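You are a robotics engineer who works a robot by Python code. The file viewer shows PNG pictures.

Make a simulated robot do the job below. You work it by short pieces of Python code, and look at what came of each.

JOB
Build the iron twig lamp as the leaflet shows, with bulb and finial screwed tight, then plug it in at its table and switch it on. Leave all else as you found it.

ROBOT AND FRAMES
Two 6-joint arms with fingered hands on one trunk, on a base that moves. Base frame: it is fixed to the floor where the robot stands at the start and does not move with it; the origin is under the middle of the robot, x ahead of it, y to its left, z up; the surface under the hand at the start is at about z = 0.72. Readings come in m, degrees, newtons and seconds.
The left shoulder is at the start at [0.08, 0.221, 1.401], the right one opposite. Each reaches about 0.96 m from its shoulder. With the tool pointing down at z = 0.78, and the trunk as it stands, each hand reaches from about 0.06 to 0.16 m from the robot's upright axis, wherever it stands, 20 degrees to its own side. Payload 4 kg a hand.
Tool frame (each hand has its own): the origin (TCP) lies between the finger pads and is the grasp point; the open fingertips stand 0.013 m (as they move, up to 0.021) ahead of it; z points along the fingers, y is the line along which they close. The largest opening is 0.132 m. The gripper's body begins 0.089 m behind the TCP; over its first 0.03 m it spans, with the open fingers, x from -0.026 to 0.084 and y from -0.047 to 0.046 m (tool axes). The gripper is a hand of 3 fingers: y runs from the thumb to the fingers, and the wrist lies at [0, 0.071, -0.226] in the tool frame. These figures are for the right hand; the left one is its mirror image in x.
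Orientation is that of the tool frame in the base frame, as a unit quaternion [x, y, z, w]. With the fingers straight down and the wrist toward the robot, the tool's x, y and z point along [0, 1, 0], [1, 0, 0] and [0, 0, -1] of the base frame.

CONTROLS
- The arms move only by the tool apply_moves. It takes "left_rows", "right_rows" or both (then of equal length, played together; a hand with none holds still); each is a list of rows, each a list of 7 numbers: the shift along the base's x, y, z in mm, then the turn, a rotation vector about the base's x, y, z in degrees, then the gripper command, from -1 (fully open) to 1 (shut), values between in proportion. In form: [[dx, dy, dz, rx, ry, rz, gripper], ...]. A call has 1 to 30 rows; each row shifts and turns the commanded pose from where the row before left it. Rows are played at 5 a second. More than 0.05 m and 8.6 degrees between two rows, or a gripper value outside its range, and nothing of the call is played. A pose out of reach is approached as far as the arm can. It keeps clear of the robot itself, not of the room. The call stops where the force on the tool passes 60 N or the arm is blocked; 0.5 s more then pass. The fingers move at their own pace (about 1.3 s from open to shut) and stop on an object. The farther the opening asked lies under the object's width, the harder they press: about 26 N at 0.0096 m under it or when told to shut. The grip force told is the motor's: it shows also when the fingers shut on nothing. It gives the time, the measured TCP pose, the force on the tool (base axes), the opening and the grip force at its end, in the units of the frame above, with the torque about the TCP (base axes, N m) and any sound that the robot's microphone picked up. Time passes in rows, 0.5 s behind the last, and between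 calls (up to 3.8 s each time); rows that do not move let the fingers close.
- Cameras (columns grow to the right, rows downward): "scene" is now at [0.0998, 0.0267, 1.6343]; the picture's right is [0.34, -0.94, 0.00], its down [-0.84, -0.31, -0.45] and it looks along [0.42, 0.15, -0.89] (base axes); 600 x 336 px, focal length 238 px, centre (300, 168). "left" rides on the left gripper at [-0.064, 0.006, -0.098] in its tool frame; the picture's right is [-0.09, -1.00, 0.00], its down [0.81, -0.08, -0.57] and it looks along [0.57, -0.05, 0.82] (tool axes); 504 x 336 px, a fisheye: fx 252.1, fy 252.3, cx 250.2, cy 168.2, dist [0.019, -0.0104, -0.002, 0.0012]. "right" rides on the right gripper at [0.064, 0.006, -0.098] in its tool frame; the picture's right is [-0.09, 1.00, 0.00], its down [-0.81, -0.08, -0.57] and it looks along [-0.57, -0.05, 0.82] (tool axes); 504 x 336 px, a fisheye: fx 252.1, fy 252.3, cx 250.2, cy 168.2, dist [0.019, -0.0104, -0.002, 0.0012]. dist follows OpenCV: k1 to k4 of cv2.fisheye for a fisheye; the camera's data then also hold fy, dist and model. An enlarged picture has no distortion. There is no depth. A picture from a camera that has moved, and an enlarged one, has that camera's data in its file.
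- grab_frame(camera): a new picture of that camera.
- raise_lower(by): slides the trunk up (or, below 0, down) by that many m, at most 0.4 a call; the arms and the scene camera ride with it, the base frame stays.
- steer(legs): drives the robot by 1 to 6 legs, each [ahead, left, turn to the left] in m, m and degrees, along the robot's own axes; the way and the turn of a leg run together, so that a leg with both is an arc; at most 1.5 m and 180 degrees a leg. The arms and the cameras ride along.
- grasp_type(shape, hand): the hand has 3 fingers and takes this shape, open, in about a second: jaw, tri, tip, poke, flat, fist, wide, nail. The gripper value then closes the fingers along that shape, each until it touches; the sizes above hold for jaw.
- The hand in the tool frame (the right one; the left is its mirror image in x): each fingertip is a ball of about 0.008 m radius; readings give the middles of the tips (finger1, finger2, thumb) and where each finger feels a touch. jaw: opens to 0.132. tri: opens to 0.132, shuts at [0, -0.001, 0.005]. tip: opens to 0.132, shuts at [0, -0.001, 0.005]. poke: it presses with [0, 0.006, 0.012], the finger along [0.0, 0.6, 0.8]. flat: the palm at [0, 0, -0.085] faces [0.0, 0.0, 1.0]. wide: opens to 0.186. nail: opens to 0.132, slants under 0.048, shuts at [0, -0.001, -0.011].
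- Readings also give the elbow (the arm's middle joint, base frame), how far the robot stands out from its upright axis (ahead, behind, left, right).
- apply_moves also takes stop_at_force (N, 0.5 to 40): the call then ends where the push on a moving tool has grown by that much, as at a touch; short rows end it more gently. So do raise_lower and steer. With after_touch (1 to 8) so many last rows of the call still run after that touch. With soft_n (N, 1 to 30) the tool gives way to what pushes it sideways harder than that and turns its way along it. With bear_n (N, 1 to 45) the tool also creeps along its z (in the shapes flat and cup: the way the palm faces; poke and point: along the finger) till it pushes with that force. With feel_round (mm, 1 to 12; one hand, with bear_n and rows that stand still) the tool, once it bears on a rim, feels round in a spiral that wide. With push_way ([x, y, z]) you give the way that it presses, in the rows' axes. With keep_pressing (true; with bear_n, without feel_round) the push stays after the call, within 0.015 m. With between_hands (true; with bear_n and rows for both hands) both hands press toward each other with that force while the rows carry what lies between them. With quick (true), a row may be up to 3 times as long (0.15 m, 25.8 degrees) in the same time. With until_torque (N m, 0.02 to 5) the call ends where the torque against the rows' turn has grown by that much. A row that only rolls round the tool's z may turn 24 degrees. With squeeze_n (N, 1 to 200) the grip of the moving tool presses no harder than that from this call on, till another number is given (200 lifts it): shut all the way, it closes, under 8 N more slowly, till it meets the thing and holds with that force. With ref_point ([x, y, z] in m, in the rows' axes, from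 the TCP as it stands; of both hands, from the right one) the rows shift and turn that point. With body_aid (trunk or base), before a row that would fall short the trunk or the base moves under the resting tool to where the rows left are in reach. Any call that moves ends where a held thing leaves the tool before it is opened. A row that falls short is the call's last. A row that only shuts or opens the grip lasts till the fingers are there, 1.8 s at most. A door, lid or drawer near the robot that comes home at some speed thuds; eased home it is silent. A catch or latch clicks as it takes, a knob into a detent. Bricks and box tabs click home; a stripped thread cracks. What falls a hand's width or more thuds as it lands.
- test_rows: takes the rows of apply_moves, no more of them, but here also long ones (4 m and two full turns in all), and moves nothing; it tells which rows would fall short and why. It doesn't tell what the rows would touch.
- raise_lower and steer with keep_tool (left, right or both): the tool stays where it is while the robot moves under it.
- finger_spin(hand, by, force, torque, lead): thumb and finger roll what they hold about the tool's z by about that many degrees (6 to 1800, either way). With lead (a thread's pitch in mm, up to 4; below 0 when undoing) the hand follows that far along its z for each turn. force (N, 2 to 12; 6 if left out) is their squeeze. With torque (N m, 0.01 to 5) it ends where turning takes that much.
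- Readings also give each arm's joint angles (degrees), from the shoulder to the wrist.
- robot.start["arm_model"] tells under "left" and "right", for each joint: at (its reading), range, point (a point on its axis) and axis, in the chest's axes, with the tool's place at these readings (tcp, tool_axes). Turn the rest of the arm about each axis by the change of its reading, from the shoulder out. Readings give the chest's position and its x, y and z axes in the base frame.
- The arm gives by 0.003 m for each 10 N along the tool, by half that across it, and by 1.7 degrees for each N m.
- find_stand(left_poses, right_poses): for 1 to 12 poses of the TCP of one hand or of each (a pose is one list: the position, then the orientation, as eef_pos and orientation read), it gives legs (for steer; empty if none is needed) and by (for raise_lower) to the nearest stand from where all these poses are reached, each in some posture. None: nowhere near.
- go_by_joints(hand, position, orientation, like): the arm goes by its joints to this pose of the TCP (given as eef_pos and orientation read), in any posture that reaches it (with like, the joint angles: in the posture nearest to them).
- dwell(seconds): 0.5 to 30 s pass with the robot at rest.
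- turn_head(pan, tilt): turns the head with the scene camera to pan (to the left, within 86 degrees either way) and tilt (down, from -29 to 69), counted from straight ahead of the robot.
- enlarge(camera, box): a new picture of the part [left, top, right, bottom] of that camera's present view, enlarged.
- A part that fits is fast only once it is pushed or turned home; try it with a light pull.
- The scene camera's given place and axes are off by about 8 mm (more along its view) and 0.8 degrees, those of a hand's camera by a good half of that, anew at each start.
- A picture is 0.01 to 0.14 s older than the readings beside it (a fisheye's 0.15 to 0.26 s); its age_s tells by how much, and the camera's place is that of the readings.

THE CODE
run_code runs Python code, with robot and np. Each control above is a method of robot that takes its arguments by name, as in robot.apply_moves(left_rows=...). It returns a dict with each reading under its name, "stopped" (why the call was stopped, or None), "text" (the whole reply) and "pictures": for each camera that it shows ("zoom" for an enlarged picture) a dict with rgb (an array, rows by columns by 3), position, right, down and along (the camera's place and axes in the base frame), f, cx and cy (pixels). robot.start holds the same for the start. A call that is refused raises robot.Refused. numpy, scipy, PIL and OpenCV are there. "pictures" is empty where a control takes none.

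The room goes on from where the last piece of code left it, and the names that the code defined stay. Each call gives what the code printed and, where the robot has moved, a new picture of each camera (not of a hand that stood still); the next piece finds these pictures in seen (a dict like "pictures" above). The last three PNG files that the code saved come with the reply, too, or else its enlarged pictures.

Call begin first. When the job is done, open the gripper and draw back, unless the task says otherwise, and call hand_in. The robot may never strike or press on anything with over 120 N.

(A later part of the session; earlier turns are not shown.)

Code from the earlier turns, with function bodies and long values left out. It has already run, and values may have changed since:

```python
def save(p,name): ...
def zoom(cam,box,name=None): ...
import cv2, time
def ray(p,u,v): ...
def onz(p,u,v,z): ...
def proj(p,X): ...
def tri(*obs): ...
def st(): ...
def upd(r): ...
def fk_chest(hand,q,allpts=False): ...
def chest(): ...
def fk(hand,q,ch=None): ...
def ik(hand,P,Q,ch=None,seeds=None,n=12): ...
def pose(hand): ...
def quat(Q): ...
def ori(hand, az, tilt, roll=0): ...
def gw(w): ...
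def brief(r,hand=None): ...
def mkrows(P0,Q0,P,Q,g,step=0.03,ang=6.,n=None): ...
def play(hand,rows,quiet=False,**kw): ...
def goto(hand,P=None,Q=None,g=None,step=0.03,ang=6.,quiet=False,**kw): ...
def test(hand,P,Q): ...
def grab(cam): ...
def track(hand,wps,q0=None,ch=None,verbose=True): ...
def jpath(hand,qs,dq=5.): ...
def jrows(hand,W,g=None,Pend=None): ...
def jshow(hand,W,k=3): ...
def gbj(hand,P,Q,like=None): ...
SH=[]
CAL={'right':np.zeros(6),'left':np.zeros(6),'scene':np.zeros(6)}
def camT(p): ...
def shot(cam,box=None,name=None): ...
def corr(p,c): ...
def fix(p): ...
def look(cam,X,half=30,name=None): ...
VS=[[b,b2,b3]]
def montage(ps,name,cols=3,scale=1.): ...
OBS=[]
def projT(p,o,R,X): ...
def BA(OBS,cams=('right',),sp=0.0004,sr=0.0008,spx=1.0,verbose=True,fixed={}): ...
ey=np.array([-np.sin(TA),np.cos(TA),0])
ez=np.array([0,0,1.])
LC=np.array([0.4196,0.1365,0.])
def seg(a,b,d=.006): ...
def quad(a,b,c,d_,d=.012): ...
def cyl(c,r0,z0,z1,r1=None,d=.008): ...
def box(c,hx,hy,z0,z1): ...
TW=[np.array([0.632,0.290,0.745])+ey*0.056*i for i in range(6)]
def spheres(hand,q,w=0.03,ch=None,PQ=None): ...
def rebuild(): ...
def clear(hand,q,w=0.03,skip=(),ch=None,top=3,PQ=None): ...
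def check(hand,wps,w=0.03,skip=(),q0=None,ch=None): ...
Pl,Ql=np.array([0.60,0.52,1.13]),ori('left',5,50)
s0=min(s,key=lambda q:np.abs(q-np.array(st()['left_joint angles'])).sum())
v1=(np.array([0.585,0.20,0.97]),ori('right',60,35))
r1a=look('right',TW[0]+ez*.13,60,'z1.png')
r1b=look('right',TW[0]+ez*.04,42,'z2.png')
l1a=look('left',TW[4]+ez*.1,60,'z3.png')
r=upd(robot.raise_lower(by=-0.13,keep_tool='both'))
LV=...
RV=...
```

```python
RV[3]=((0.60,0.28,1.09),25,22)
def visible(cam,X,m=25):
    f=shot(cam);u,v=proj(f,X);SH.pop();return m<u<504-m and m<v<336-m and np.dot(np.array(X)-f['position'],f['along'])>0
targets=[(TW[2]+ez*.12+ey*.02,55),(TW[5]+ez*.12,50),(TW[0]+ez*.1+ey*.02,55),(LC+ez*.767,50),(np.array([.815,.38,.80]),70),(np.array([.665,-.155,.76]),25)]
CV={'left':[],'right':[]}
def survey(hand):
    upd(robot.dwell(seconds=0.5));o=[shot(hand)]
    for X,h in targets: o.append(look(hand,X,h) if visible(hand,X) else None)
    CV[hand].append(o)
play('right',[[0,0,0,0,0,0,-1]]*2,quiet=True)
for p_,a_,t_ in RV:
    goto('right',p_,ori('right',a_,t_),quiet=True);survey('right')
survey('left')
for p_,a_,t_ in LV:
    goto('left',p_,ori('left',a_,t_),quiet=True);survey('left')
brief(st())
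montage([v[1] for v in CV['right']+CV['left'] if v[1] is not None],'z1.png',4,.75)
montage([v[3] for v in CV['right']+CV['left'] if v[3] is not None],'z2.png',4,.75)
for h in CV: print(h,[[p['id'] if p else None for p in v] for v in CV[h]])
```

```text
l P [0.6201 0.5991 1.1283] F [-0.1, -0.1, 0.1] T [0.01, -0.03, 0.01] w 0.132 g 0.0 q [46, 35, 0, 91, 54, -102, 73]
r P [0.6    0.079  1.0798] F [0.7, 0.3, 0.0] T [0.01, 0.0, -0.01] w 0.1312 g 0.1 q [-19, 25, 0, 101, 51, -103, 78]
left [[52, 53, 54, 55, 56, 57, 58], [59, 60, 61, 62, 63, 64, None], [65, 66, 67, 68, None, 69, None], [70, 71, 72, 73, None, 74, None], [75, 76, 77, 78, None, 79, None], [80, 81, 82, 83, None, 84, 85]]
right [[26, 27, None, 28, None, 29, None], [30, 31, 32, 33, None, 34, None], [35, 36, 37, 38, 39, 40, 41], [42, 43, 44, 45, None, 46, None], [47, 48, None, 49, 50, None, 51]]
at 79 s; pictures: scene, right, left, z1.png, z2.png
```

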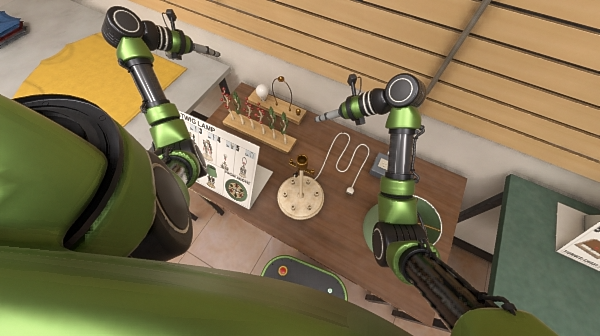

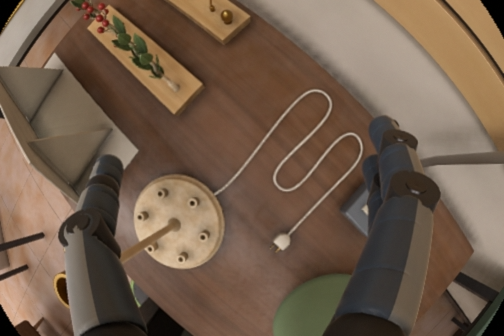

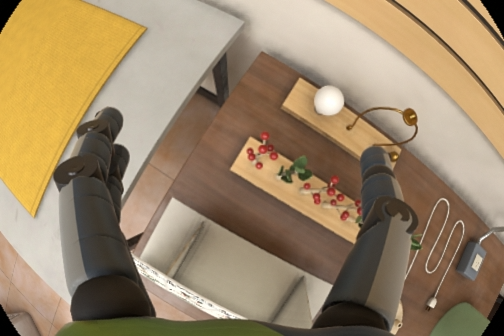

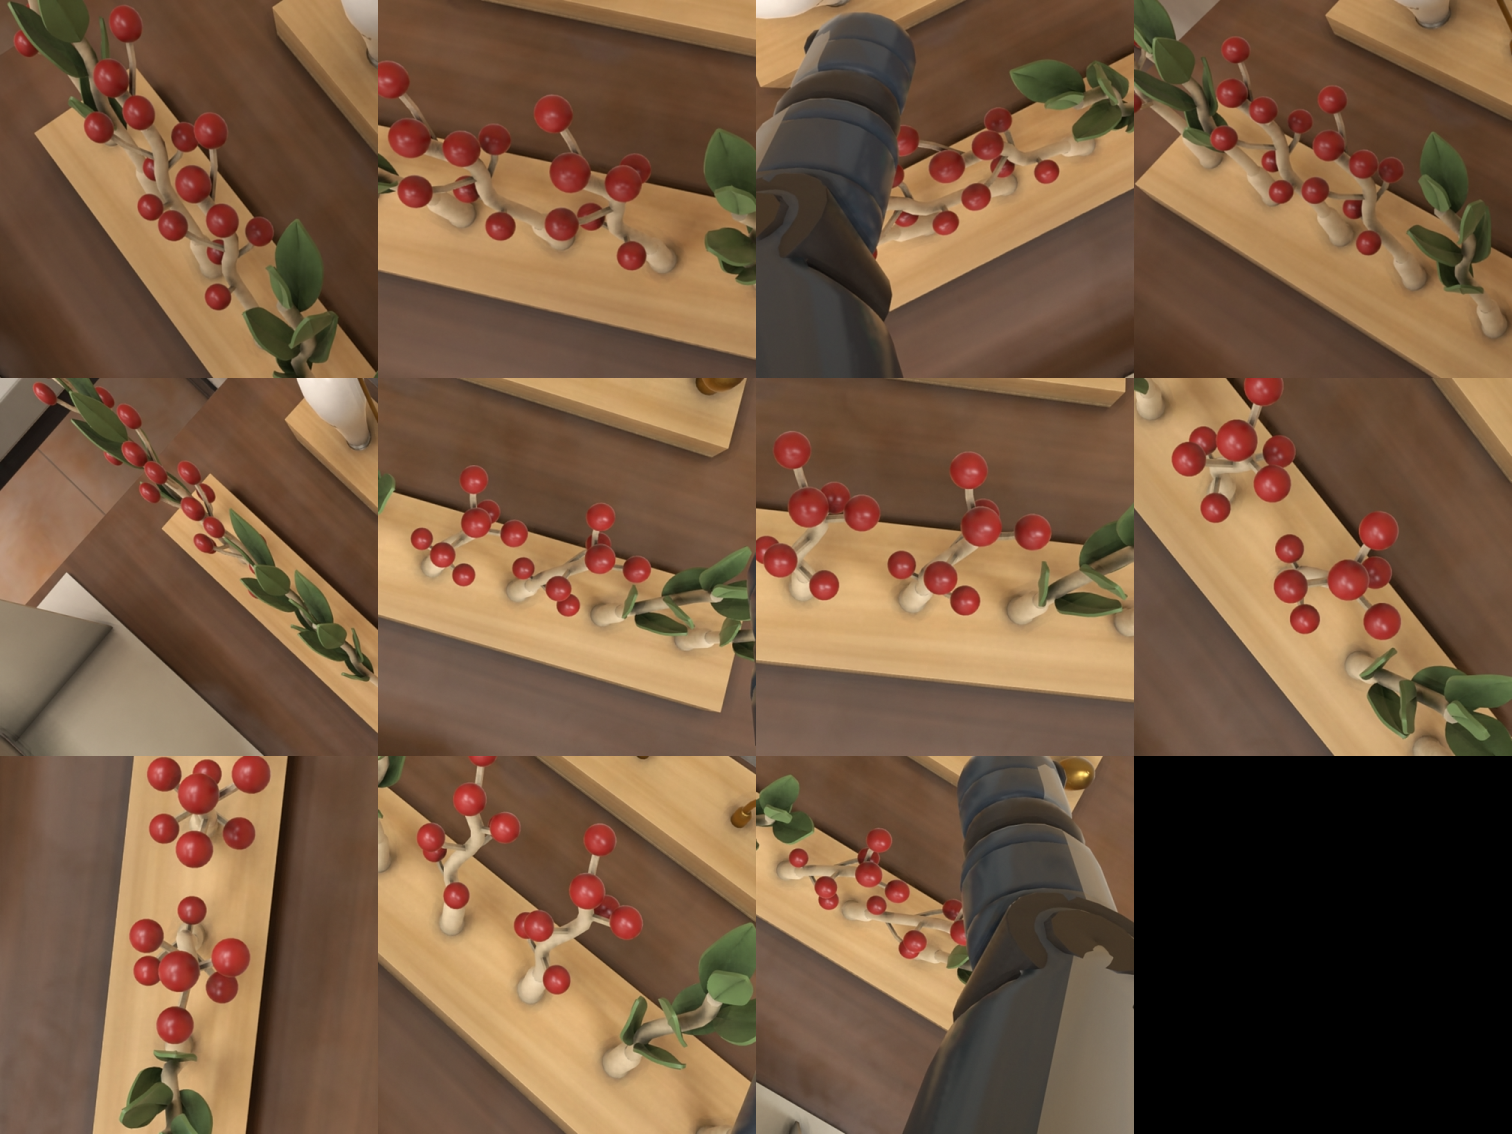

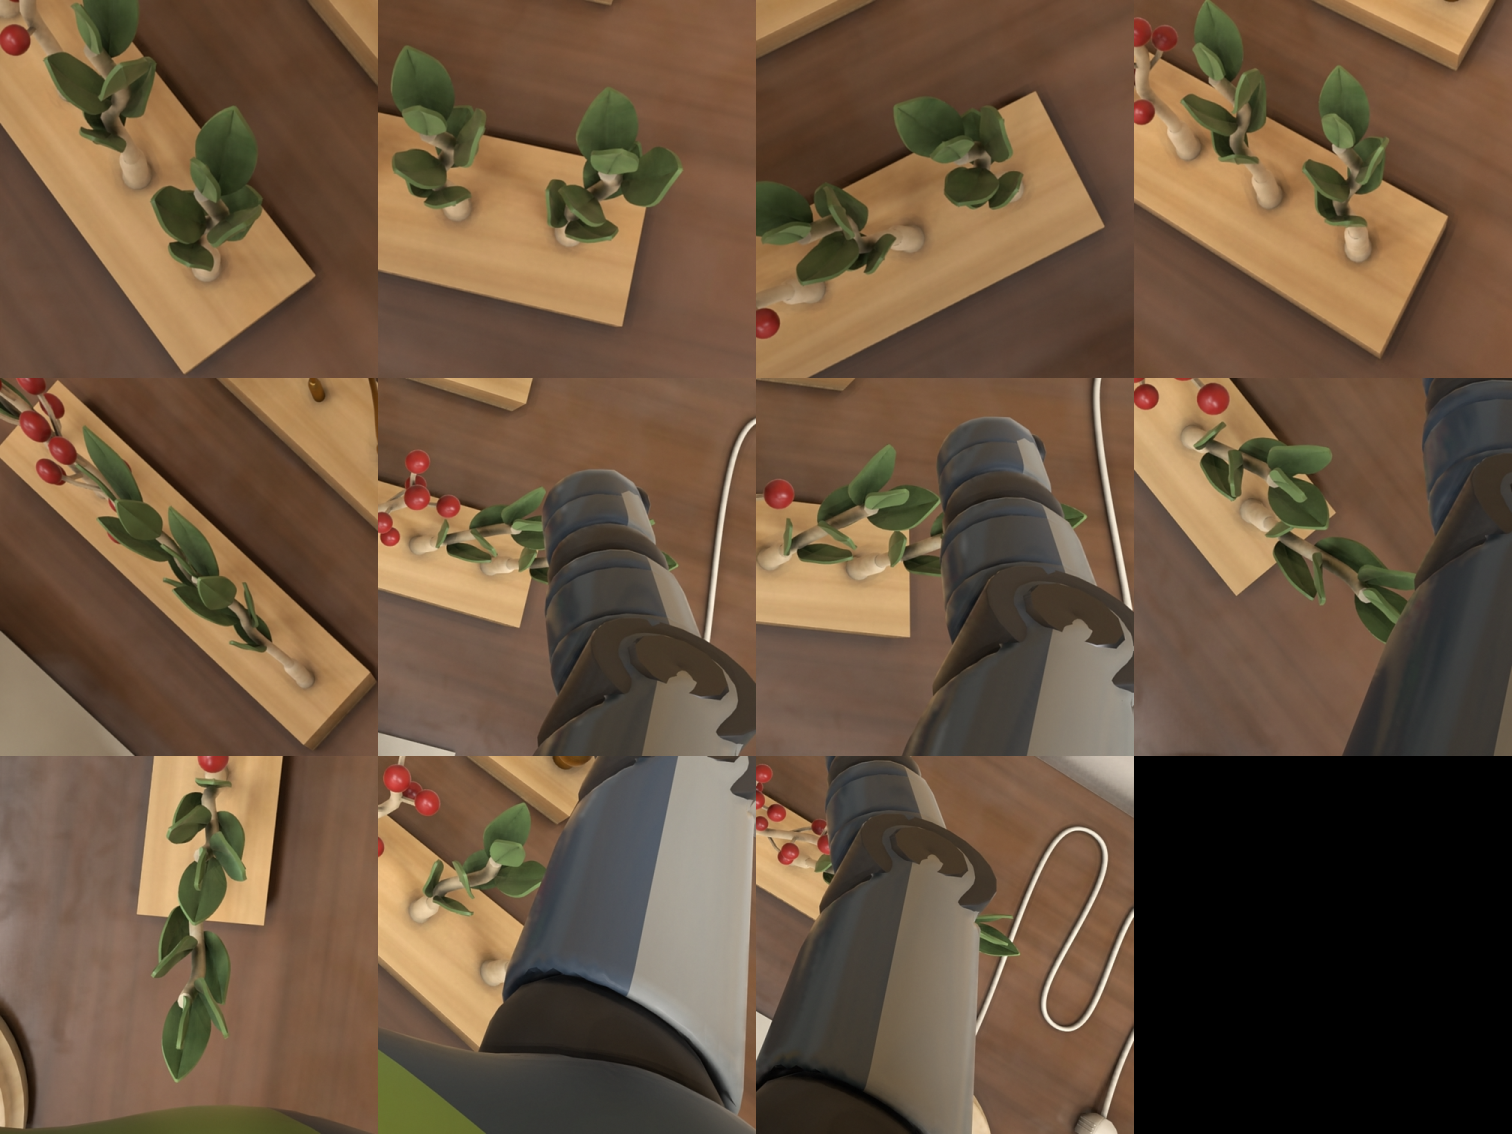

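```python
def berries(p):
    im=np.asarray(p['rgb']).astype(float);im=cv2.GaussianBlur(im,(0,0),.8)
    m=((im[...,0]>1.9*im[...,1])&(im[...,0]>70)&(im[...,2]>0.75*im[...,1])).astype(np.uint8)
    m=cv2.morphologyEx(m,cv2.MORPH_OPEN,np.ones((3,3)))
    cs,_=cv2.findContours(m,cv2.RETR_EXTERNAL,cv2.CHAIN_APPROX_NONE);out=[];rs=np.random.RandomState(0)
    for c in cs:
        c=c[:,0].astype(float)
        c=c[(c.min(1)>1)&(c[:,0]<im.shape[1]-2)&(c[:,1]<im.shape[0]-2)]
        D=np.c_[(c[:,0]-p['cx'])/p['f'],(c[:,1]-p['cy'])/p['f'],np.ones(len(c))];D/=np.linalg.norm(D,axis=1)[:,None]
        while len(D)>30:
            best=None
            for _ in range(150):
                t=D[rs.choice(len(D),3,replace=False)];n=np.cross(t[1]-t[0],t[2]-t[0])
                if np.linalg.norm(n)<1e-12: continue
                n/=np.linalg.norm(n);n*=np.sign(n[2]);a=np.arccos(np.clip(t[0]@n,-1,1))
                if not .005<a<.05: continue
                inl=np.abs(np.arccos(np.clip(D@n,-1,1))-a)*p['f']<1.1
                if best is None or inl.sum()>best.sum(): best=inl
            if best is None or best.sum()<30: break
            E=D[best];n=np.linalg.svd(E-E.mean(0))[2][2];n*=np.sign(n[2]);a=np.arccos(np.mean(E@n))
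            cov=best.sum()/(2*np.pi*a*p['f']*.9/n[2]**1.5)
            if cov>.6: out.append((p['cx']+p['f']*n[0]/n[2],p['cy']+p['f']*n[1]/n[2],a))
            D=D[~best]
    return out
ids=[p['id'] for h in CV for v in CV[h] for p in v[1:3] if p is not None]+[l1a['id'],VS[3][2]['id'],VS[1][2]['id']]
DET={i:berries(SH[i]) for i in ids}
print({i:len(d) for i,d in DET.items()})
RAYS={i:[ray(SH[i],u,v) for u,v,a in DET[i]] for i in ids}
def score(X,tol):
    s=0
    for i in ids:
        if RAYS[i]:
            d=min(np.linalg.norm(np.cross(X-o,d)) for o,d in RAYS[i]);s+=max(0,1-(d/tol)**2)
    return s
seeds=[]
for i in [31,32,43,44,66,67,71,72,76,77]:
    for (u,v,a),(o,d) in zip(DET[i],RAYS[i]):
        r0=0.0065/np.sin(a);c=[(score(o+d*r,0.005),r) for r in np.linspace(.85*r0,1.2*r0,40)];sc,r_=max(c);seeds.append((sc,o+d*r_,r_*np.sin(a)))
seeds.sort(key=lambda s:-s[0]);B=[]
for sc,X,rad in seeds:
    if sc>3.5 and all(np.linalg.norm(X-Y)>.014 for Y in B): B.append(X);print(round(sc,1),X,round(rad,4))
```

```text
{53: 12, 54: 6, 60: 12, 61: 6, 66: 13, 67: 7, 71: 13, 72: 6, 76: 9, 77: 8, 81: 6, 82: 9, 27: 14, 31: 11, 32: 8, 36: 7, 37: 4, 43: 13, 44: 12, 48: 11, 25: 16, 13: 11, 7: 11}
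8.7 [0.6548 0.4717 0.9026] 0.0062
7.7 [0.6539 0.453  0.9013] 0.0055
7.6 [0.635  0.4236 0.8747] 0.0055
7.5 [0.6726 0.4765 0.9124] 0.0056
7.4 [0.6572 0.5946 0.8764] 0.0055
7.0 [0.6643 0.4177 0.9135] 0.0058
6.7 [0.6461 0.3949 0.9011] 0.0056
6.6 [0.688  0.5916 0.9119] 0.0055
6.6 [0.6684 0.4606 0.8794] 0.0063
6.4 [0.6707 0.5848 0.9035] 0.0064
6.3 [0.6699 0.5697 0.8998] 0.0057
6.2 [0.6549 0.5773 0.836 ] 0.0056
6.1 [0.6476 0.4128 0.9044] 0.006
6.0 [0.6491 0.4562 0.8037] 0.0076
5.7 [0.6709 0.4599 0.8616] 0.0055
5.7 [0.6531 0.4881 0.8627] 0.0058
5.3 [0.6437 0.4175 0.9252] 0.0059
4.8 [0.667  0.5673 0.9133] 0.0055
4.7 [0.6733 0.4798 0.7503] 0.0066
4.3 [0.6394 0.4812 0.8718] 0.0055
3.7 [0.6537 0.4914 0.7906] 0.0058
3.7 [0.665  0.4797 0.7795] 0.0064
3.6 [0.6649 0.573  0.9276] 0.0058
3.6 [0.6545 0.4945 0.7607] 0.0063
3.6 [0.6716 0.4657 0.7461] 0.0073
3.6 [0.6666 0.5938 0.8447] 0.007
3.5 [0.6844 0.5079 0.6336] 0.0078
at 79 s; pictures: none, as the robot has not moved
```

```python
def bpts(i,rb=.00565):
    o=[]
    for u,v,a in DET[i]:
        c,d=ray(SH[i],u,v);o.append((c+d*(rb/np.sin(a+.4/SH[i]['f'])),d,c))
    return o
for i in [66,71,31,43]:
    print(i);print(np.array(sorted([x[0] for x in bpts(i)],key=lambda x:(round((x[1]-.38)/.058-.5),x[2]))))
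```

```text
66
[[0.6547 0.4289 0.7944]
 [0.6353 0.4039 0.8115]
 [0.6655 0.4016 0.8491]
 [0.637  0.423  0.862 ]
 [0.647  0.3966 0.8982]
 [0.6455 0.4177 0.9223]
 [0.6621 0.4217 0.9238]
 [0.663  0.4916 0.7904]
 [0.6424 0.4652 0.8163]
 [0.6728 0.4616 0.8496]
 [0.6439 0.4829 0.8652]
 [0.6536 0.4544 0.9011]
 [0.6507 0.4702 0.929 ]]
71
[[0.6476 0.429  0.7982]
 [0.628  0.4029 0.8048]
 [0.6602 0.4007 0.8458]
 [0.6322 0.4231 0.8693]
 [0.6434 0.3955 0.8981]
 [0.6615 0.4192 0.915 ]
 [0.6552 0.4892 0.8057]
 [0.6365 0.4647 0.818 ]
 [0.6673 0.4607 0.8502]
 [0.6394 0.4813 0.871 ]
 [0.6504 0.4533 0.9013]
 [0.6686 0.4763 0.9127]
 [0.6521 0.4687 0.9289]]
31
[[0.6415 0.4195 0.7788]
 [0.6526 0.4042 0.8708]
 [0.6351 0.4238 0.8742]
 [0.6613 0.4166 0.9197]
 [0.6401 0.4051 0.9285]
 [0.645  0.4741 0.8093]
 [0.6753 0.4675 0.8454]
 [0.6515 0.4512 0.9057]
 [0.6471 0.4574 0.9277]
 [0.6864 0.547  0.6959]
 [0.6508 0.5024 0.8367]]
43
[[0.6476 0.431  0.7809]
 [0.667  0.4068 0.8521]
 [0.6439 0.3916 0.9072]
 [0.6592 0.4106 0.9246]
 [0.6393 0.3997 0.926 ]
 [0.6481 0.4792 0.8101]
 [0.6473 0.4461 0.8371]
 [0.6464 0.4876 0.8672]
 [0.6637 0.4724 0.8755]
 [0.662  0.4858 0.8858]
 [0.6668 0.466  0.9241]
 [0.6939 0.5038 0.6775]
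 [0.7437 0.5864 0.6723]]
at 79 s; pictures: none, as the robot has not moved
```

```python
B=[]
for i in [71,66,72,67]:
    for X,d,c in bpts(i):
        if all(np.linalg.norm(X-Y)>.017 for Y in B) and .78<X[2]<.94: B.append(X)
B={'b%02d'%k:X for k,X in enumerate(B)};print(len(B))
def assoc(B,tol,shift=True):
    O=[];names=list(B)
    for i in ids:
        p=SH[i];D=np.array([d[:2] for d in DET[i]]);A=np.array([d[2] for d in DET[i]])
        U=np.array([proj(p,B[n]) for n in names]);Ae=np.array([.00565/np.linalg.norm(B[n]-p['position']) for n in names])
        ok=np.abs(A[:,None]/Ae[None]-1)<.12;best=(0,np.zeros(2))
        if shift:
            for a in range(len(D)):
                for k in range(len(U)):
                    s=D[a]-U[k]
                    if np.linalg.norm(s)<55 and ok[a,k]:
                        dd=np.linalg.norm(D[:,None]-U[None]-s,axis=2)+1e3*~ok;sc=np.maximum(0,1-(dd.min(1)/tol)**2).sum()
                        if sc>best[0]: best=(sc,s)
        dd=np.linalg.norm(D[:,None]-U[None]-best[1],axis=2)+1e3*~ok
        for a in range(len(D)):
            k=dd[a].argmin()
            if dd[a,k]<tol and dd[:,k].argmin()==a: O.append((i,names[k],D[a,0],D[a,1]))
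    return O
for it,(tol,sh) in enumerate([(16,True),(10,True),(5,False)]):
    O=assoc(B,tol,sh);print(len(O))
    C,pts=BA(OBS+O,cams=('right','left'),verbose=(it==2))
    CAL.update(C);B.update({k:v for k,v in pts.items() if k[0]=='b'})
    for p in SH: fix(p)
```

```text
21
141
155
128
rms px 0.5124263264528045 max 2.3043142850189042 (7, 'b15', np.float64(28.928999086270892), np.float64(359.01869371228196))
right [ 0.0057 -0.0017 -0.0039  0.0072  0.     -0.008 ] sd [0.0006 0.0007 0.0009 0.0014 0.0015 0.0012]
left [ 0.0034  0.0032 -0.0071 -0.0053 -0.0013  0.0025] sd [0.0006 0.0007 0.0009 0.0018 0.0017 0.0016]
view dev [0.0008 0.0006 0.0006 0.0011 0.001  0.0009]
b00 [0.6453 0.3916 0.9067] sd [0.0003 0.0004 0.0008]
b01 [0.6318 0.4019 0.8425] sd [0.0004 0.0004 0.0013]
b02 [0.6634 0.4149 0.9186] sd [0.0004 0.0004 0.0008]
b03 [0.6618 0.3983 0.8681] sd [0.0004 0.0004 0.0009]
b04 [0.6345 0.4192 0.8819] sd [0.0003 0.0004 0.0008]
b05 [0.6498 0.4254 0.8282] sd [0.0004 0.0005 0.002 ]
b06 [0.6524 0.4494 0.9068] sd [0.0003 0.0004 0.0008]
b07 [0.6688 0.456  0.8685] sd [0.0004 0.0004 0.0009]
b08 [0.6392 0.4596 0.8415] sd [0.0004 0.0004 0.0009]
b10 [0.6572 0.483  0.826 ] sd [0.0004 0.0004 0.001 ]
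b11 [0.6416 0.4769 0.882 ] sd [0.0004 0.0004 0.0008]
b12 [0.6707 0.4727 0.9179] sd [0.0004 0.0004 0.0008]
b15 [0.6535 0.575  0.8415] sd [0.0004 0.0005 0.001 ]
b16 [0.6832 0.5717 0.8672] sd [0.0005 0.0005 0.0011]
b17 [0.6667 0.5649 0.9062] sd [0.0004 0.0005 0.0009]
b18 [0.6559 0.5924 0.8814] sd [0.0004 0.0006 0.0009]
b20 [0.6851 0.5882 0.9173] sd [0.0004 0.0005 0.0009]
s0 [0.4822 0.1283 0.7665] sd [0.0004 0.0005 0.0013]
s1 [0.458  0.1867 0.768 ] sd [0.0004 0.0006 0.0012]
s2 [0.3965 0.1946 0.7701] sd [0.0007 0.0007 0.0015]
s3 [0.3567 0.1452 0.7656] sd [0.0006 0.0006 0.0017]
s4 [0.3807 0.0863 0.7682] sd [0.0005 0.0005 0.0013]
s5 [0.4434 0.078  0.7662] sd [0.0005 0.0005 0.0013]
at 79 s; pictures: none, as the robot has not moved
```

```python
B={k:v for k,v in pts.items() if k[0]=='b'}
RAYS={i:[ray(SH[i],u,v) for u,v,a in DET[i]] for i in ids}
for i in [66,67,71,72,31,32,76,77]:
    for (u,v,a),(o,d) in zip(DET[i],RAYS[i]):
        r0=0.0058/np.sin(a)
        if min(np.linalg.norm(np.cross(X-o,d)) for X in B.values())<.002: continue
        sc,r_=max((score(o+d*r,0.002),r) for r in np.linspace(.88*r0,1.12*r0,60))
        if sc>3: B['b%02d'%(30+len(B))]=o+d*r_
print(len(B))
ss=[shot('scene',[212,76,292,122]),shot('scene',[270,178,330,220]),shot('scene',[360,148,410,180])]
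ids2=ids;ids=ids+[ss[0]['id']];DET[ss[0]['id']]=berries(ss[0]);print(len(DET[ss[0]['id']]))
ids=ids2
O=assoc(B,4,False);print(len(O))
C,pts=BA(OBS+O,cams=('right','left'));CAL.update(C);B={k:v for k,v in pts.items() if k[0]=='b'}
for p in SH: fix(p)
def mark(p,Xs,rad=None,col=(0,255,255)):
    im=np.ascontiguousarray(np.asarray(p['rgb'] if 'im' not in p else p['im']).astype(np.uint8)).copy()
    for X in Xs:
        u,v=proj(p,X)
        if abs(u)>5000 or abs(v)>5000: continue
        cv2.drawMarker(im,(int(round(u)),int(round(v))),col,cv2.MARKER_CROSS,7,1)
        if rad:
            d=np.array(X)-p['position'];L=np.linalg.norm(d);d/=L;a=np.cross(d,[.3,.5,.8]);a/=np.linalg.norm(a);b_=np.cross(d,a)
            c=np.array([proj(p,X+rad*(np.cos(t)*a+np.sin(t)*b_)) for t in np.linspace(0,6.283,30)])
            cv2.polylines(im,[np.round(c).astype(np.int32)],True,col,1)
    return im
def tips(hand):
    P,Q=pose(hand);return [P+Q@np.array(t) for t in st()[hand+'_fingertips']]
ims=[]
for h in ['right','left']:
    play(h,[[0,0,0,0,0,0,gw(.01)]]*2,quiet=True);upd(robot.dwell(seconds=.5))
    p=look(h,pose(h)[0]+pose(h)[1][:,2]*.005,60);ims.append(mark(p,tips(h),.008))
montage(ims,'z1.png',2)
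montage([mark(ss[0],B.values()),mark(ss[1],[pts['s%d'%i] for i in range(6)])],'z2.png',2)
```

```text
21
17
147
rms px 0.5347344832610369 max 2.569171125512298 (43, 'b48', np.float64(126.00814334174936), np.float64(124.63901312044746))
right [ 0.0057 -0.0014 -0.0032  0.0079  0.0001 -0.0073] sd [0.0006 0.0006 0.0009 0.0014 0.0015 0.0012]
left [ 0.0033  0.0034 -0.0063 -0.0044 -0.0006  0.0037] sd [0.0007 0.0007 0.0009 0.0019 0.0018 0.0016]
view dev [0.0007 0.0005 0.0005 0.001  0.0007 0.001 ]
b00 [0.6454 0.3916 0.906 ] sd [0.0003 0.0004 0.0008]
b01 [0.632  0.4022 0.843 ] sd [0.0004 0.0005 0.0015]
b02 [0.6635 0.4148 0.9178] sd [0.0004 0.0004 0.0008]
b03 [0.662  0.3983 0.8675] sd [0.0004 0.0004 0.001 ]
b04 [0.6346 0.4192 0.8812] sd [0.0003 0.0004 0.0009]
b05 [0.65   0.4254 0.8276] sd [0.0004 0.0005 0.002 ]
b06 [0.6526 0.4493 0.9061] sd [0.0003 0.0004 0.0008]
b07 [0.6691 0.456  0.8678] sd [0.0004 0.0004 0.001 ]
b08 [0.6394 0.4595 0.8408] sd [0.0004 0.0004 0.0009]
b10 [0.6575 0.4829 0.8252] sd [0.0004 0.0004 0.001 ]
b11 [0.6418 0.4768 0.8812] sd [0.0004 0.0004 0.0009]
b12 [0.6708 0.4726 0.9172] sd [0.0004 0.0004 0.0008]
b15 [0.6539 0.5748 0.8411] sd [0.0005 0.0006 0.001 ]
b16 [0.6835 0.5716 0.8666] sd [0.0005 0.0005 0.0011]
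b17 [0.667  0.5648 0.9055] sd [0.0004 0.0005 0.0009]
b18 [0.6563 0.5923 0.8807] sd [0.0004 0.0006 0.0009]
b20 [0.6854 0.588  0.9166] sd [0.0004 0.0006 0.0009]
b47 [0.647  0.4095 0.9083] sd [0.0003 0.0004 0.0008]
b48 [0.6542 0.4673 0.9079] sd [0.0004 0.0004 0.0008]
b49 [0.6687 0.5827 0.9074] sd [0.0005 0.0005 0.0009]
b50 [0.6714 0.5986 0.8288] sd [0.0006 0.0007 0.0015]
s0 [0.4822 0.1283 0.7663] sd [0.0004 0.0005 0.0013]
s1 [0.4581 0.1866 0.7677] sd [0.0004 0.0006 0.0012]
s2 [0.3966 0.1946 0.7698] sd [0.0007 0.0007 0.0015]
s3 [0.3569 0.1452 0.7655] sd [0.0006 0.0006 0.0017]
s4 [0.3808 0.0864 0.7679] sd [0.0005 0.0005 0.0013]
s5 [0.4434 0.0781 0.7659] sd [0.0005 0.0005 0.0013]
at 86 s; pictures: scene, right, left, z1.png, z2.png
```

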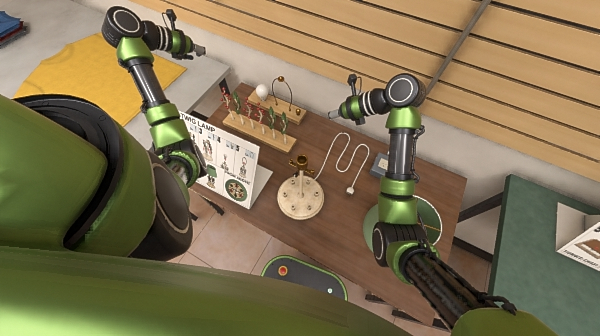

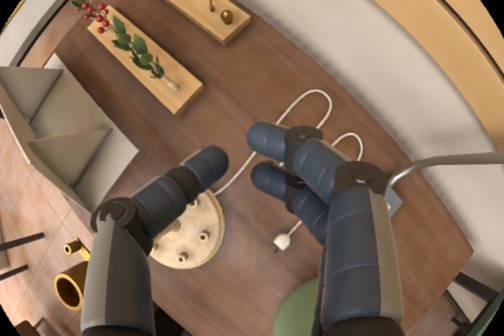

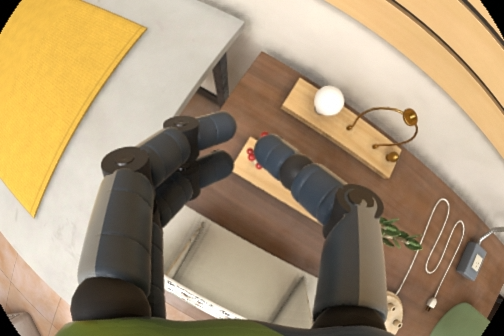

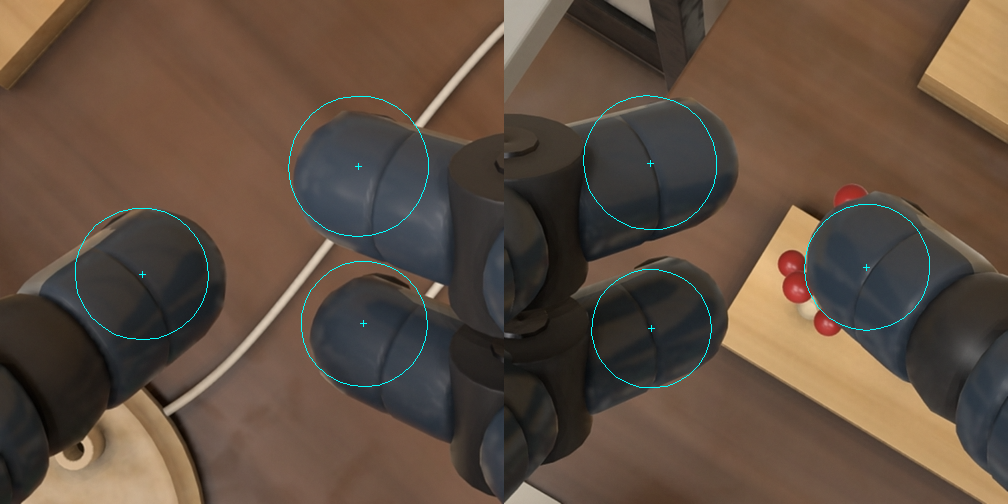

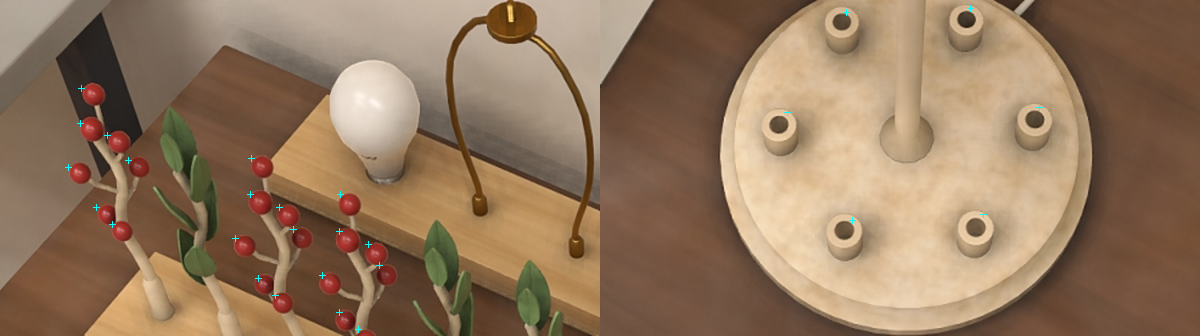

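```python
p=ss[0];So=[]
for n,X in B.items():
    u=proj(p,X)+[11.5,5];D=np.array([d[:2] for d in DET[p['id']]]);k=np.linalg.norm(D-u,axis=1).argmin()
    if np.linalg.norm(D[k]-u)<6: So.append((p['id'],n,*D[k]))
for n,uv in zip(range(6),[(366,19),(241,21),(179,124),(244,230),(374,227),(433,119)]): So.append((ss[1]['id'],'s%d'%n,*uv))
C,pts=BA(OBS+O+So,cams=('right','left','scene'),verbose=False);CAL.update(C);print(CAL)
for p in SH: fix(p)
B={k:v for k,v in pts.items() if k[0]=='b'}
S=np.array([pts['s%d'%i] for i in range(6)]);print(S,S.mean(0),np.linalg.norm((S-S.mean(0))[:,:2],axis=1),np.degrees(np.arctan2(*(S-S.mean(0))[:,1::-1].T))%60)
print('leaf tip',tri((SH[28],311,141),(SH[33],309,116),(SH[38],183,139),(SH[45],273,88),(r1a,260,37)))
montage([SH[28],SH[33],SH[38],SH[45],SH[49],SH[73]],'z1.png',3)
```

```text
{'right': array([ 0.0057, -0.0015, -0.0035,  0.0079,  0.0001, -0.0077]), 'left': array([ 0.0034,  0.0034, -0.0065, -0.0048, -0.0004,  0.0032]), 'scene': array([ 0.0018,  0.0009, -0.0058,  0.0071, -0.0006, -0.0162])}
[[0.4823 0.1283 0.7666]
 [0.4582 0.1869 0.7675]
 [0.3956 0.1955 0.7678]
 [0.3567 0.1454 0.7649]
 [0.3806 0.0865 0.767 ]
 [0.4435 0.0781 0.766 ]] [0.4195 0.1368 0.7666] [0.0634 0.0633 0.0634 0.0634 0.0636 0.0634] [52.3028 52.3302 52.1488 52.2029 52.2805 52.2795]
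leaf tip (array([0.6499, 0.3002, 0.9341]), array([0.0008, 0.0007, 0.0007, 0.0005, 0.0005]))
at 86 s; pictures: z1.png
```

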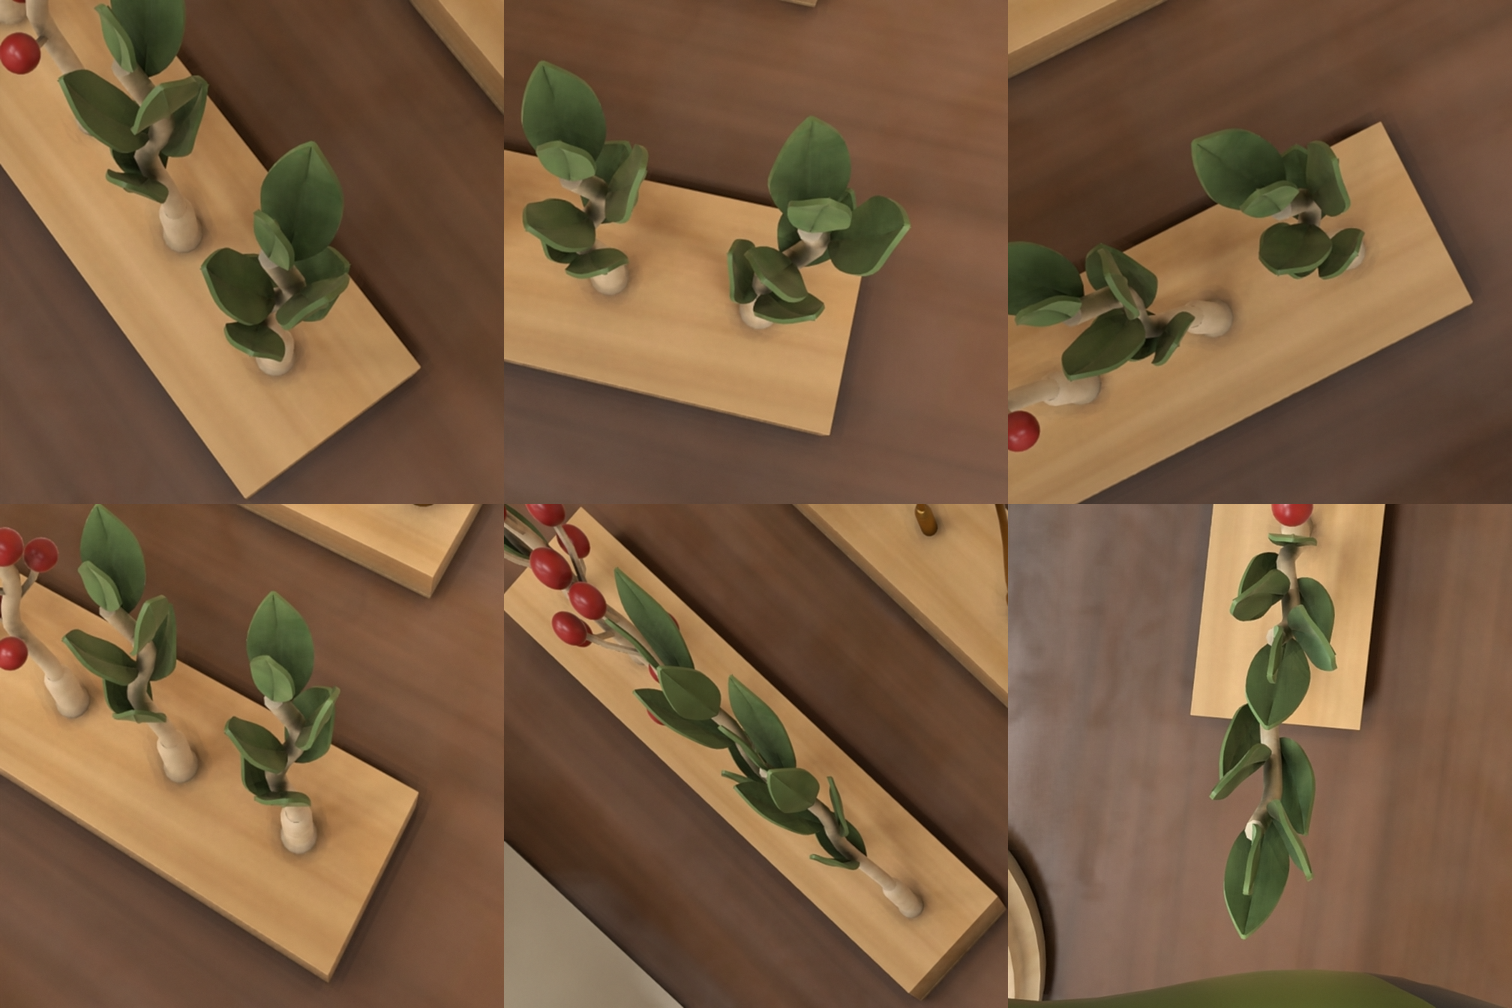

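```python
LC=np.array([0.4195,0.1368,0.]);SK=[LC+0.0634*np.array([np.cos(np.radians(-7.74+60*i)),np.sin(np.radians(-7.74+60*i)),0])+ez*0.7666 for i in range(6)]
def aik(hand,P,Q,ch=None):
    # fast IK from a few typical seeds, main branch only
    sd=[[-30,20,0,85,30,-80,80],[-30,20,0,85,-30,-80,160],[-30,20,0,85,-40,-80,-150],[-30,20,0,85,60,-80,-10],[-30,20,0,85,-40,-80,-80]]
    if hand=='left': sd=[[-s[0]*1,*s[1:]] for s in sd]
    for s in sd:
        o=ik(hand,P,Q,ch,seeds=[s],n=0)
        if o and o[0][3]>25: return o[0]
    return None
for hand in ['right','left']:
  for nm,P in [('tw0',TW[0]+ez*.165),('tw4',TW[4]+ez*.165),('lamp',LC+ez*.94)]:
    row=[]
    for az in range(-180,180,30):
        q=aik(hand,P,ori(hand,az,90));row.append('%d:%s'%(az,'-' if q is None else '(%d,%d,%d,%d)'%tuple(q[3:])))
    print(hand,nm,' '.join(row))
```

```text
right tw0 -180:- -150:- -120:- -90:- -60:- -30:- 0:- 30:- 60:- 90:- 120:- 150:-
right tw4 -180:- -150:- -120:- -90:- -60:- -30:- 0:- 30:- 60:- 90:- 120:- 150:-
right lamp -180:- -150:- -120:(93,-41,-102,-107) -90:(100,-30,-87,-132) -60:(104,-12,-76,-162) -30:(105,10,-75,165) 0:(101,29,-85,135) 30:(94,40,-101,110) 60:- 90:- 120:- 150:-
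left tw0 -180:(72,139,98,83) -150:(61,-37,-113,-71) -120:- -90:- -60:- -30:- 0:(67,40,-105,84) 30:(77,38,-89,110) 60:(85,26,-75,137) 90:(88,5,-66,171) 120:(87,-17,-69,-153) 150:(81,-33,-82,-122)
left tw4 -180:(48,142,77,73) -150:- -120:- -90:- -60:- -30:- 0:- 30:(31,40,-86,83) 60:(51,36,-74,113) 90:(61,21,-62,146) 120:- 150:(60,-25,-64,-138)
left lamp -180:- -150:- -120:- -90:- -60:- -30:- 0:(119,42,-108,109) 30:(125,32,-91,132) 60:(128,13,-78,161) 90:(128,-11,-78,-164) 120:(125,-30,-90,-134) 150:(120,-42,-107,-111)
at 86 s; pictures: none, as the robot has not moved
```

```python
print('stem top',tri((SH[73],245,325),(SH[45],272,201),(SH[49],260,269),(r1a,226,207)))
print('term leaf tip',tri((SH[73],240,391),(SH[49],219,224),(r1a,209,96),(SH[28],260,212)))
print('foot',tri((SH[45],299,335),(SH[49],404,401),(r1a,282,474),(r1b,252,324)))
goto('right',[0.58,-0.05,1.08],ori('right',40,55),quiet=True)
Qa=ori('left',83,90)
wp=[(np.array([0.62,0.45,1.08]),ori('left',55,70)),(np.array([0.638,0.295,0.98]),Qa)]
o=check('left',wp,w=.04)
```

```text
stem top (array([0.632 , 0.2942, 0.9015]), array([0.0011, 0.0004, 0.0011, 0.001 ]))
term leaf tip (array([0.6332, 0.2949, 0.9328]), array([0.0019, 0.0012, 0.0005, 0.0029]))
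foot (array([0.6323, 0.2924, 0.7485]), array([0.0009, 0.0007, 0.0004, 0.0006]))
wp 0 [ 25  26   0 104  25 -92 122]
wp 1 [ 10  22   0  95  11 -78 165]
min clear (0.032, 'tw0', 'tip') at 10 of 11 end [(0.032, 'tw0', 'tip'), (0.038, 'tw1', 'tip'), (0.065, 'stem', 'elbow')]
at 88 s; pictures: scene, right
```

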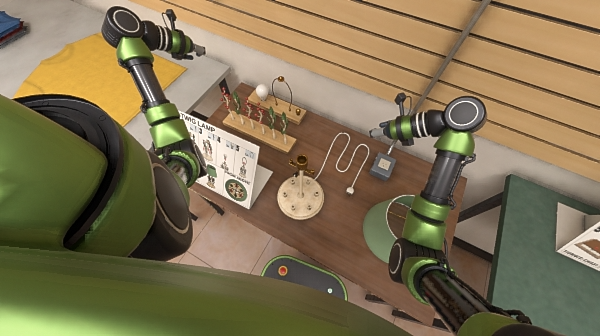

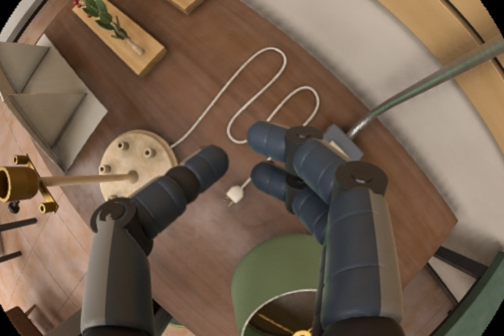

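```python
vo=(np.array([0.66,0.10,0.90]),ori('right',80,15))
o=check('right',[vo],w=.132)
if o:
    goto('right',*vo,g=-1,quiet=True)
for w_ in wp: goto('left',*w_,g=gw(.045),quiet=True)
brief(st())
upd(robot.dwell(seconds=.5))
a=look('right',[.635,.295,.90],70,'z1.png');b_=look('left',[.635,.295,.90],70,'z2.png')
print(clear('left',st()['left_joint angles'],.045))
```

```text
fail wp 0 7 8 [  -7.   32.    0.   49.   70. -103.    5.]
l P [0.6361 0.2961 0.9788] F [0.1, -0.7, 0.1] T [0.04, -0.04, 0.01] w 0.0439 g 0.1 q [10, 21, 0, 96, 11, -78, 165]
r P [ 0.5795 -0.0505  1.0794] F [0.3, -0.4, -0.3] T [-0.01, 0.01, 0.02] w 0.0112 g 0.1 q [-4, 19, 0, 111, 59, -114, 74]
[(0.035, 'tw0', 'tip'), (0.043, 'tw1', 'tip'), (0.066, 'stem', 'elbow')]
at 93 s; pictures: scene, left, z1.png, z2.png
```

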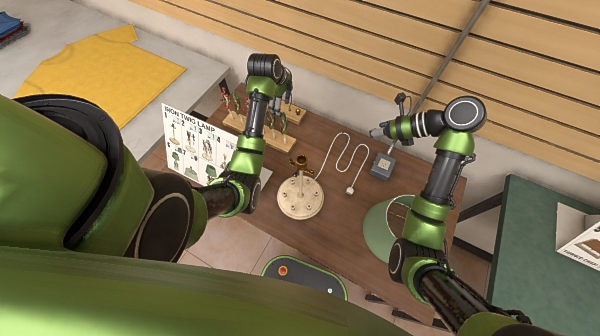

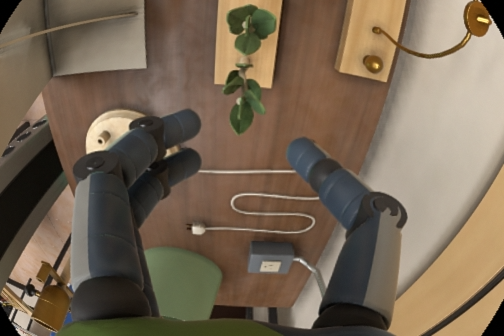

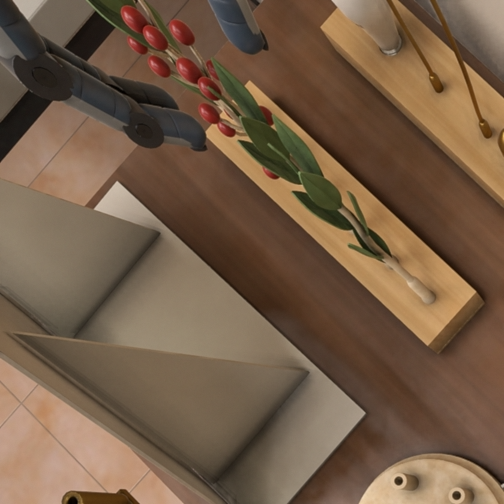

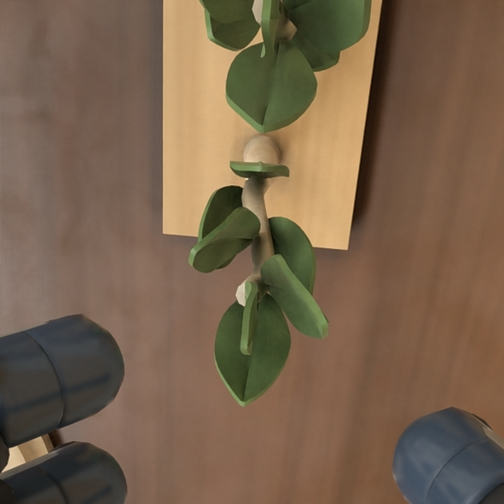

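```python
vo=(np.array([0.64,0.09,0.95]),ori('right',75,22))
o=check('right',[vo],w=.132)
if o: goto('right',*vo,g=-1,quiet=True)
goto('left',[0.635,0.2945,0.922],Qa,step=.01,stop_at_force=2)
ims=[look('right',[.635,.295,.90],50)]
for w_ in [.03,.02,.012]:
    r=play('left',[[0,0,0,0,0,0,gw(w_)]]*3,squeeze_n=3)
    t=[l for l in r['text'].split('\n') if 'touch' in l or 'feel' in l];print(t)
    ims.append(look('right',[.635,.295,.90],50))
    if t or r['left_grasp_force']>1: break
montage(ims,'z1.png',2)
```

```text
wp 0 [  -9   37    0   40   69 -103   -3]
min clear (0.116, 'stem', 'tip') at 3 of 6 end [(0.128, 'stem', 'fing'), (0.138, 'shade', 'fore'), (0.154, 'wall', 'wrist')]
l P [0.6359 0.2934 0.921 ] F [-0.2, 0.3, -0.2] T [0.02, 0.01, 0.02] w 0.0439 g 0.1 q [10, 18, 0, 91, 12, -70, 163]
  err mm [ 0.9 -1.1 -1. ] deg [-0.01 -0.16 -0.06]
l P [0.6359 0.2934 0.9212] F [-1.1, -0.1, 0.6] T [0.0, 0.0, 0.04] w 0.031 g 0.0 q [10, 18, 0, 91, 12, -70, 163]
[]
l P [0.6359 0.2934 0.9212] F [-0.6, 0.5, -0.2] T [0.04, 0.0, -0.01] w 0.0194 g 0.6 q [10, 18, 0, 91, 12, -70, 163]
[]
l P [0.6358 0.2934 0.921 ] F [-0.7, 0.8, -0.6] T [-0.01, 0.04, 0.0] w 0.0178 g 3.1 q [10, 18, 0, 91, 12, -70, 163]
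['left_touch: [-, [0.0089, 0.0102, 0.0044], [0.0006, -0.0075, 0.0016]]']
at 101 s; pictures: scene, right, left, z1.png
```

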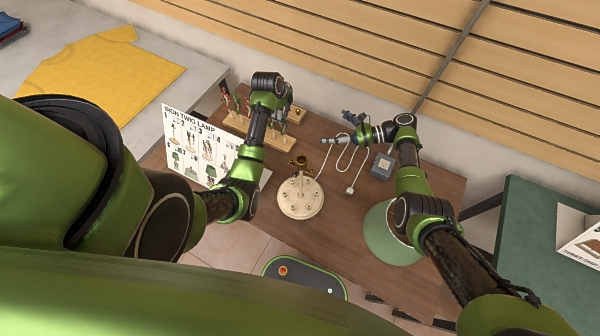

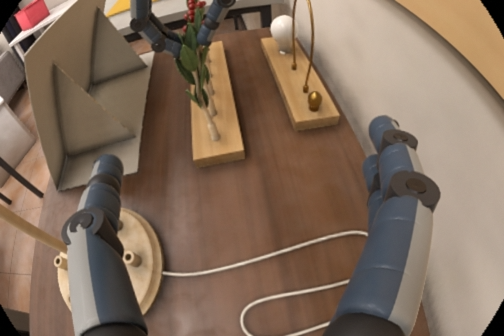

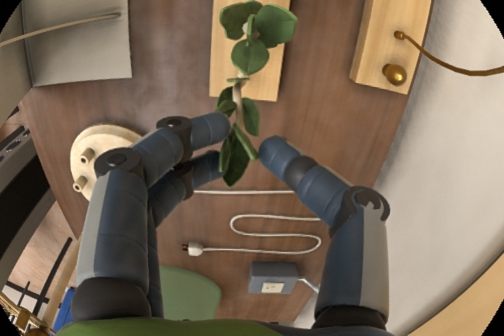

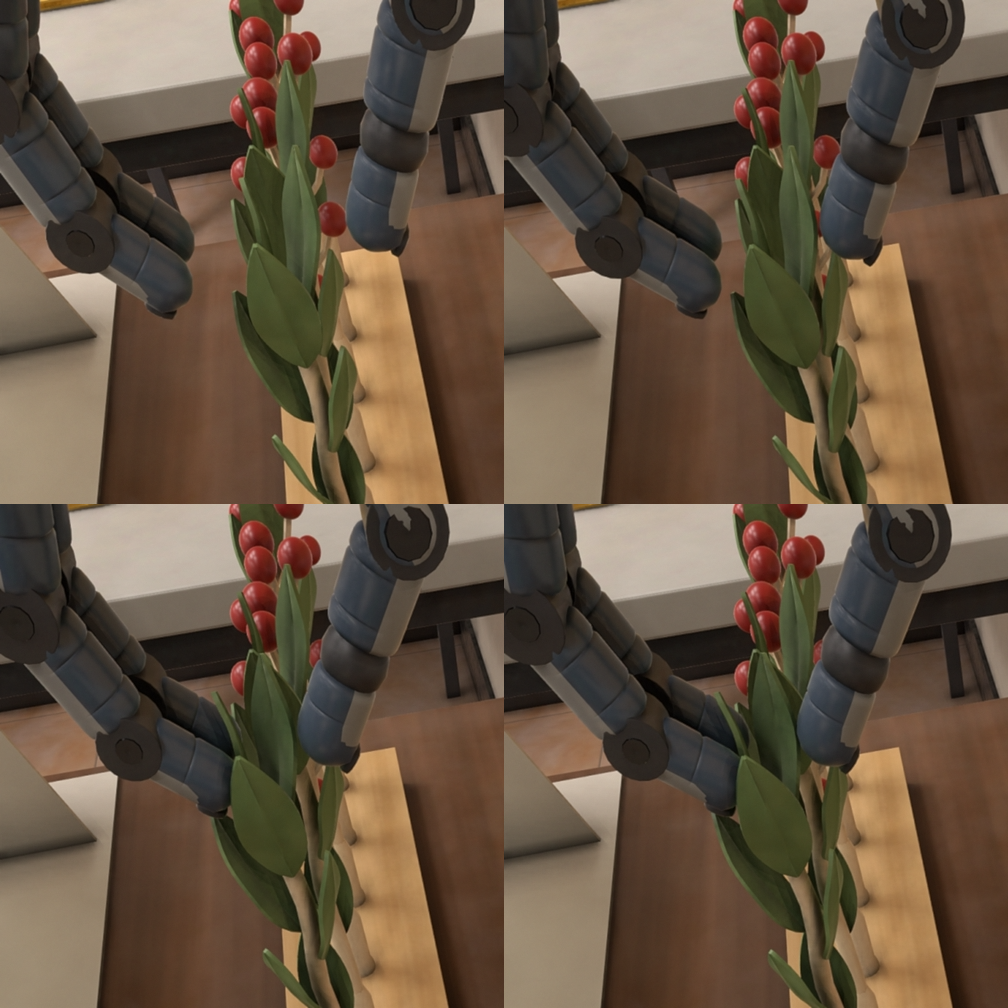

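```python
def touch(r,h): return [l for l in r['text'].split('\n') if l.startswith(h+'_touch') or 'sound' in l or 'microphone' in l]
r=play('left',[[3,1,0,0,0,0,gw(.012)]]+[[0,0,0,0,0,0,1]]*3,squeeze_n=6)
print(touch(r,'left'),r['left_fingertips'])
ims=[look('right',[.635,.295,.85],70),look('left',pose('left')[0],60)]
r=play('left',[[0,0,0,0,0,0,1]]*4,squeeze_n=14)
print(touch(r,'left'),r['left_fingertips'])
ims+=[look('right',[.635,.295,.85],70),look('left',pose('left')[0],60)]
montage(ims,'z1.png',2)
```

```text
l P [0.6389 0.2957 0.9214] F [-0.1, 0.0, 0.4] T [-0.05, 0.04, -0.01] w 0.0146 g 5.1 q [10, 18, 0, 90, 12, -70, 163]
['left_touch: [[-0.0049, 0.0108, 0.005], [0.009, 0.0103, 0.0051], [0.0003, -0.0074, 0.0032]]'] [[-0.0123, 0.0136, 0.0036], [0.0122, 0.0151, 0.0049], [-0.0006, -0.0151, 0.0042]]
l P [0.639  0.2958 0.9207] F [-0.6, -0.4, 0.9] T [0.02, 0.04, -0.01] w 0.0133 g 13.7 q [10, 19, 0, 90, 12, -70, 163]
['left_touch: [[-0.0102, 0.0065, 0.0043], [0.0083, 0.0095, 0.0045], [0.0, -0.0087, 0.0035]]'] [[-0.0129, 0.0108, 0.0036], [0.0118, 0.0138, 0.0055], [0.0, -0.0145, 0.0034]]
at 104 s; pictures: scene, left, z1.png
```

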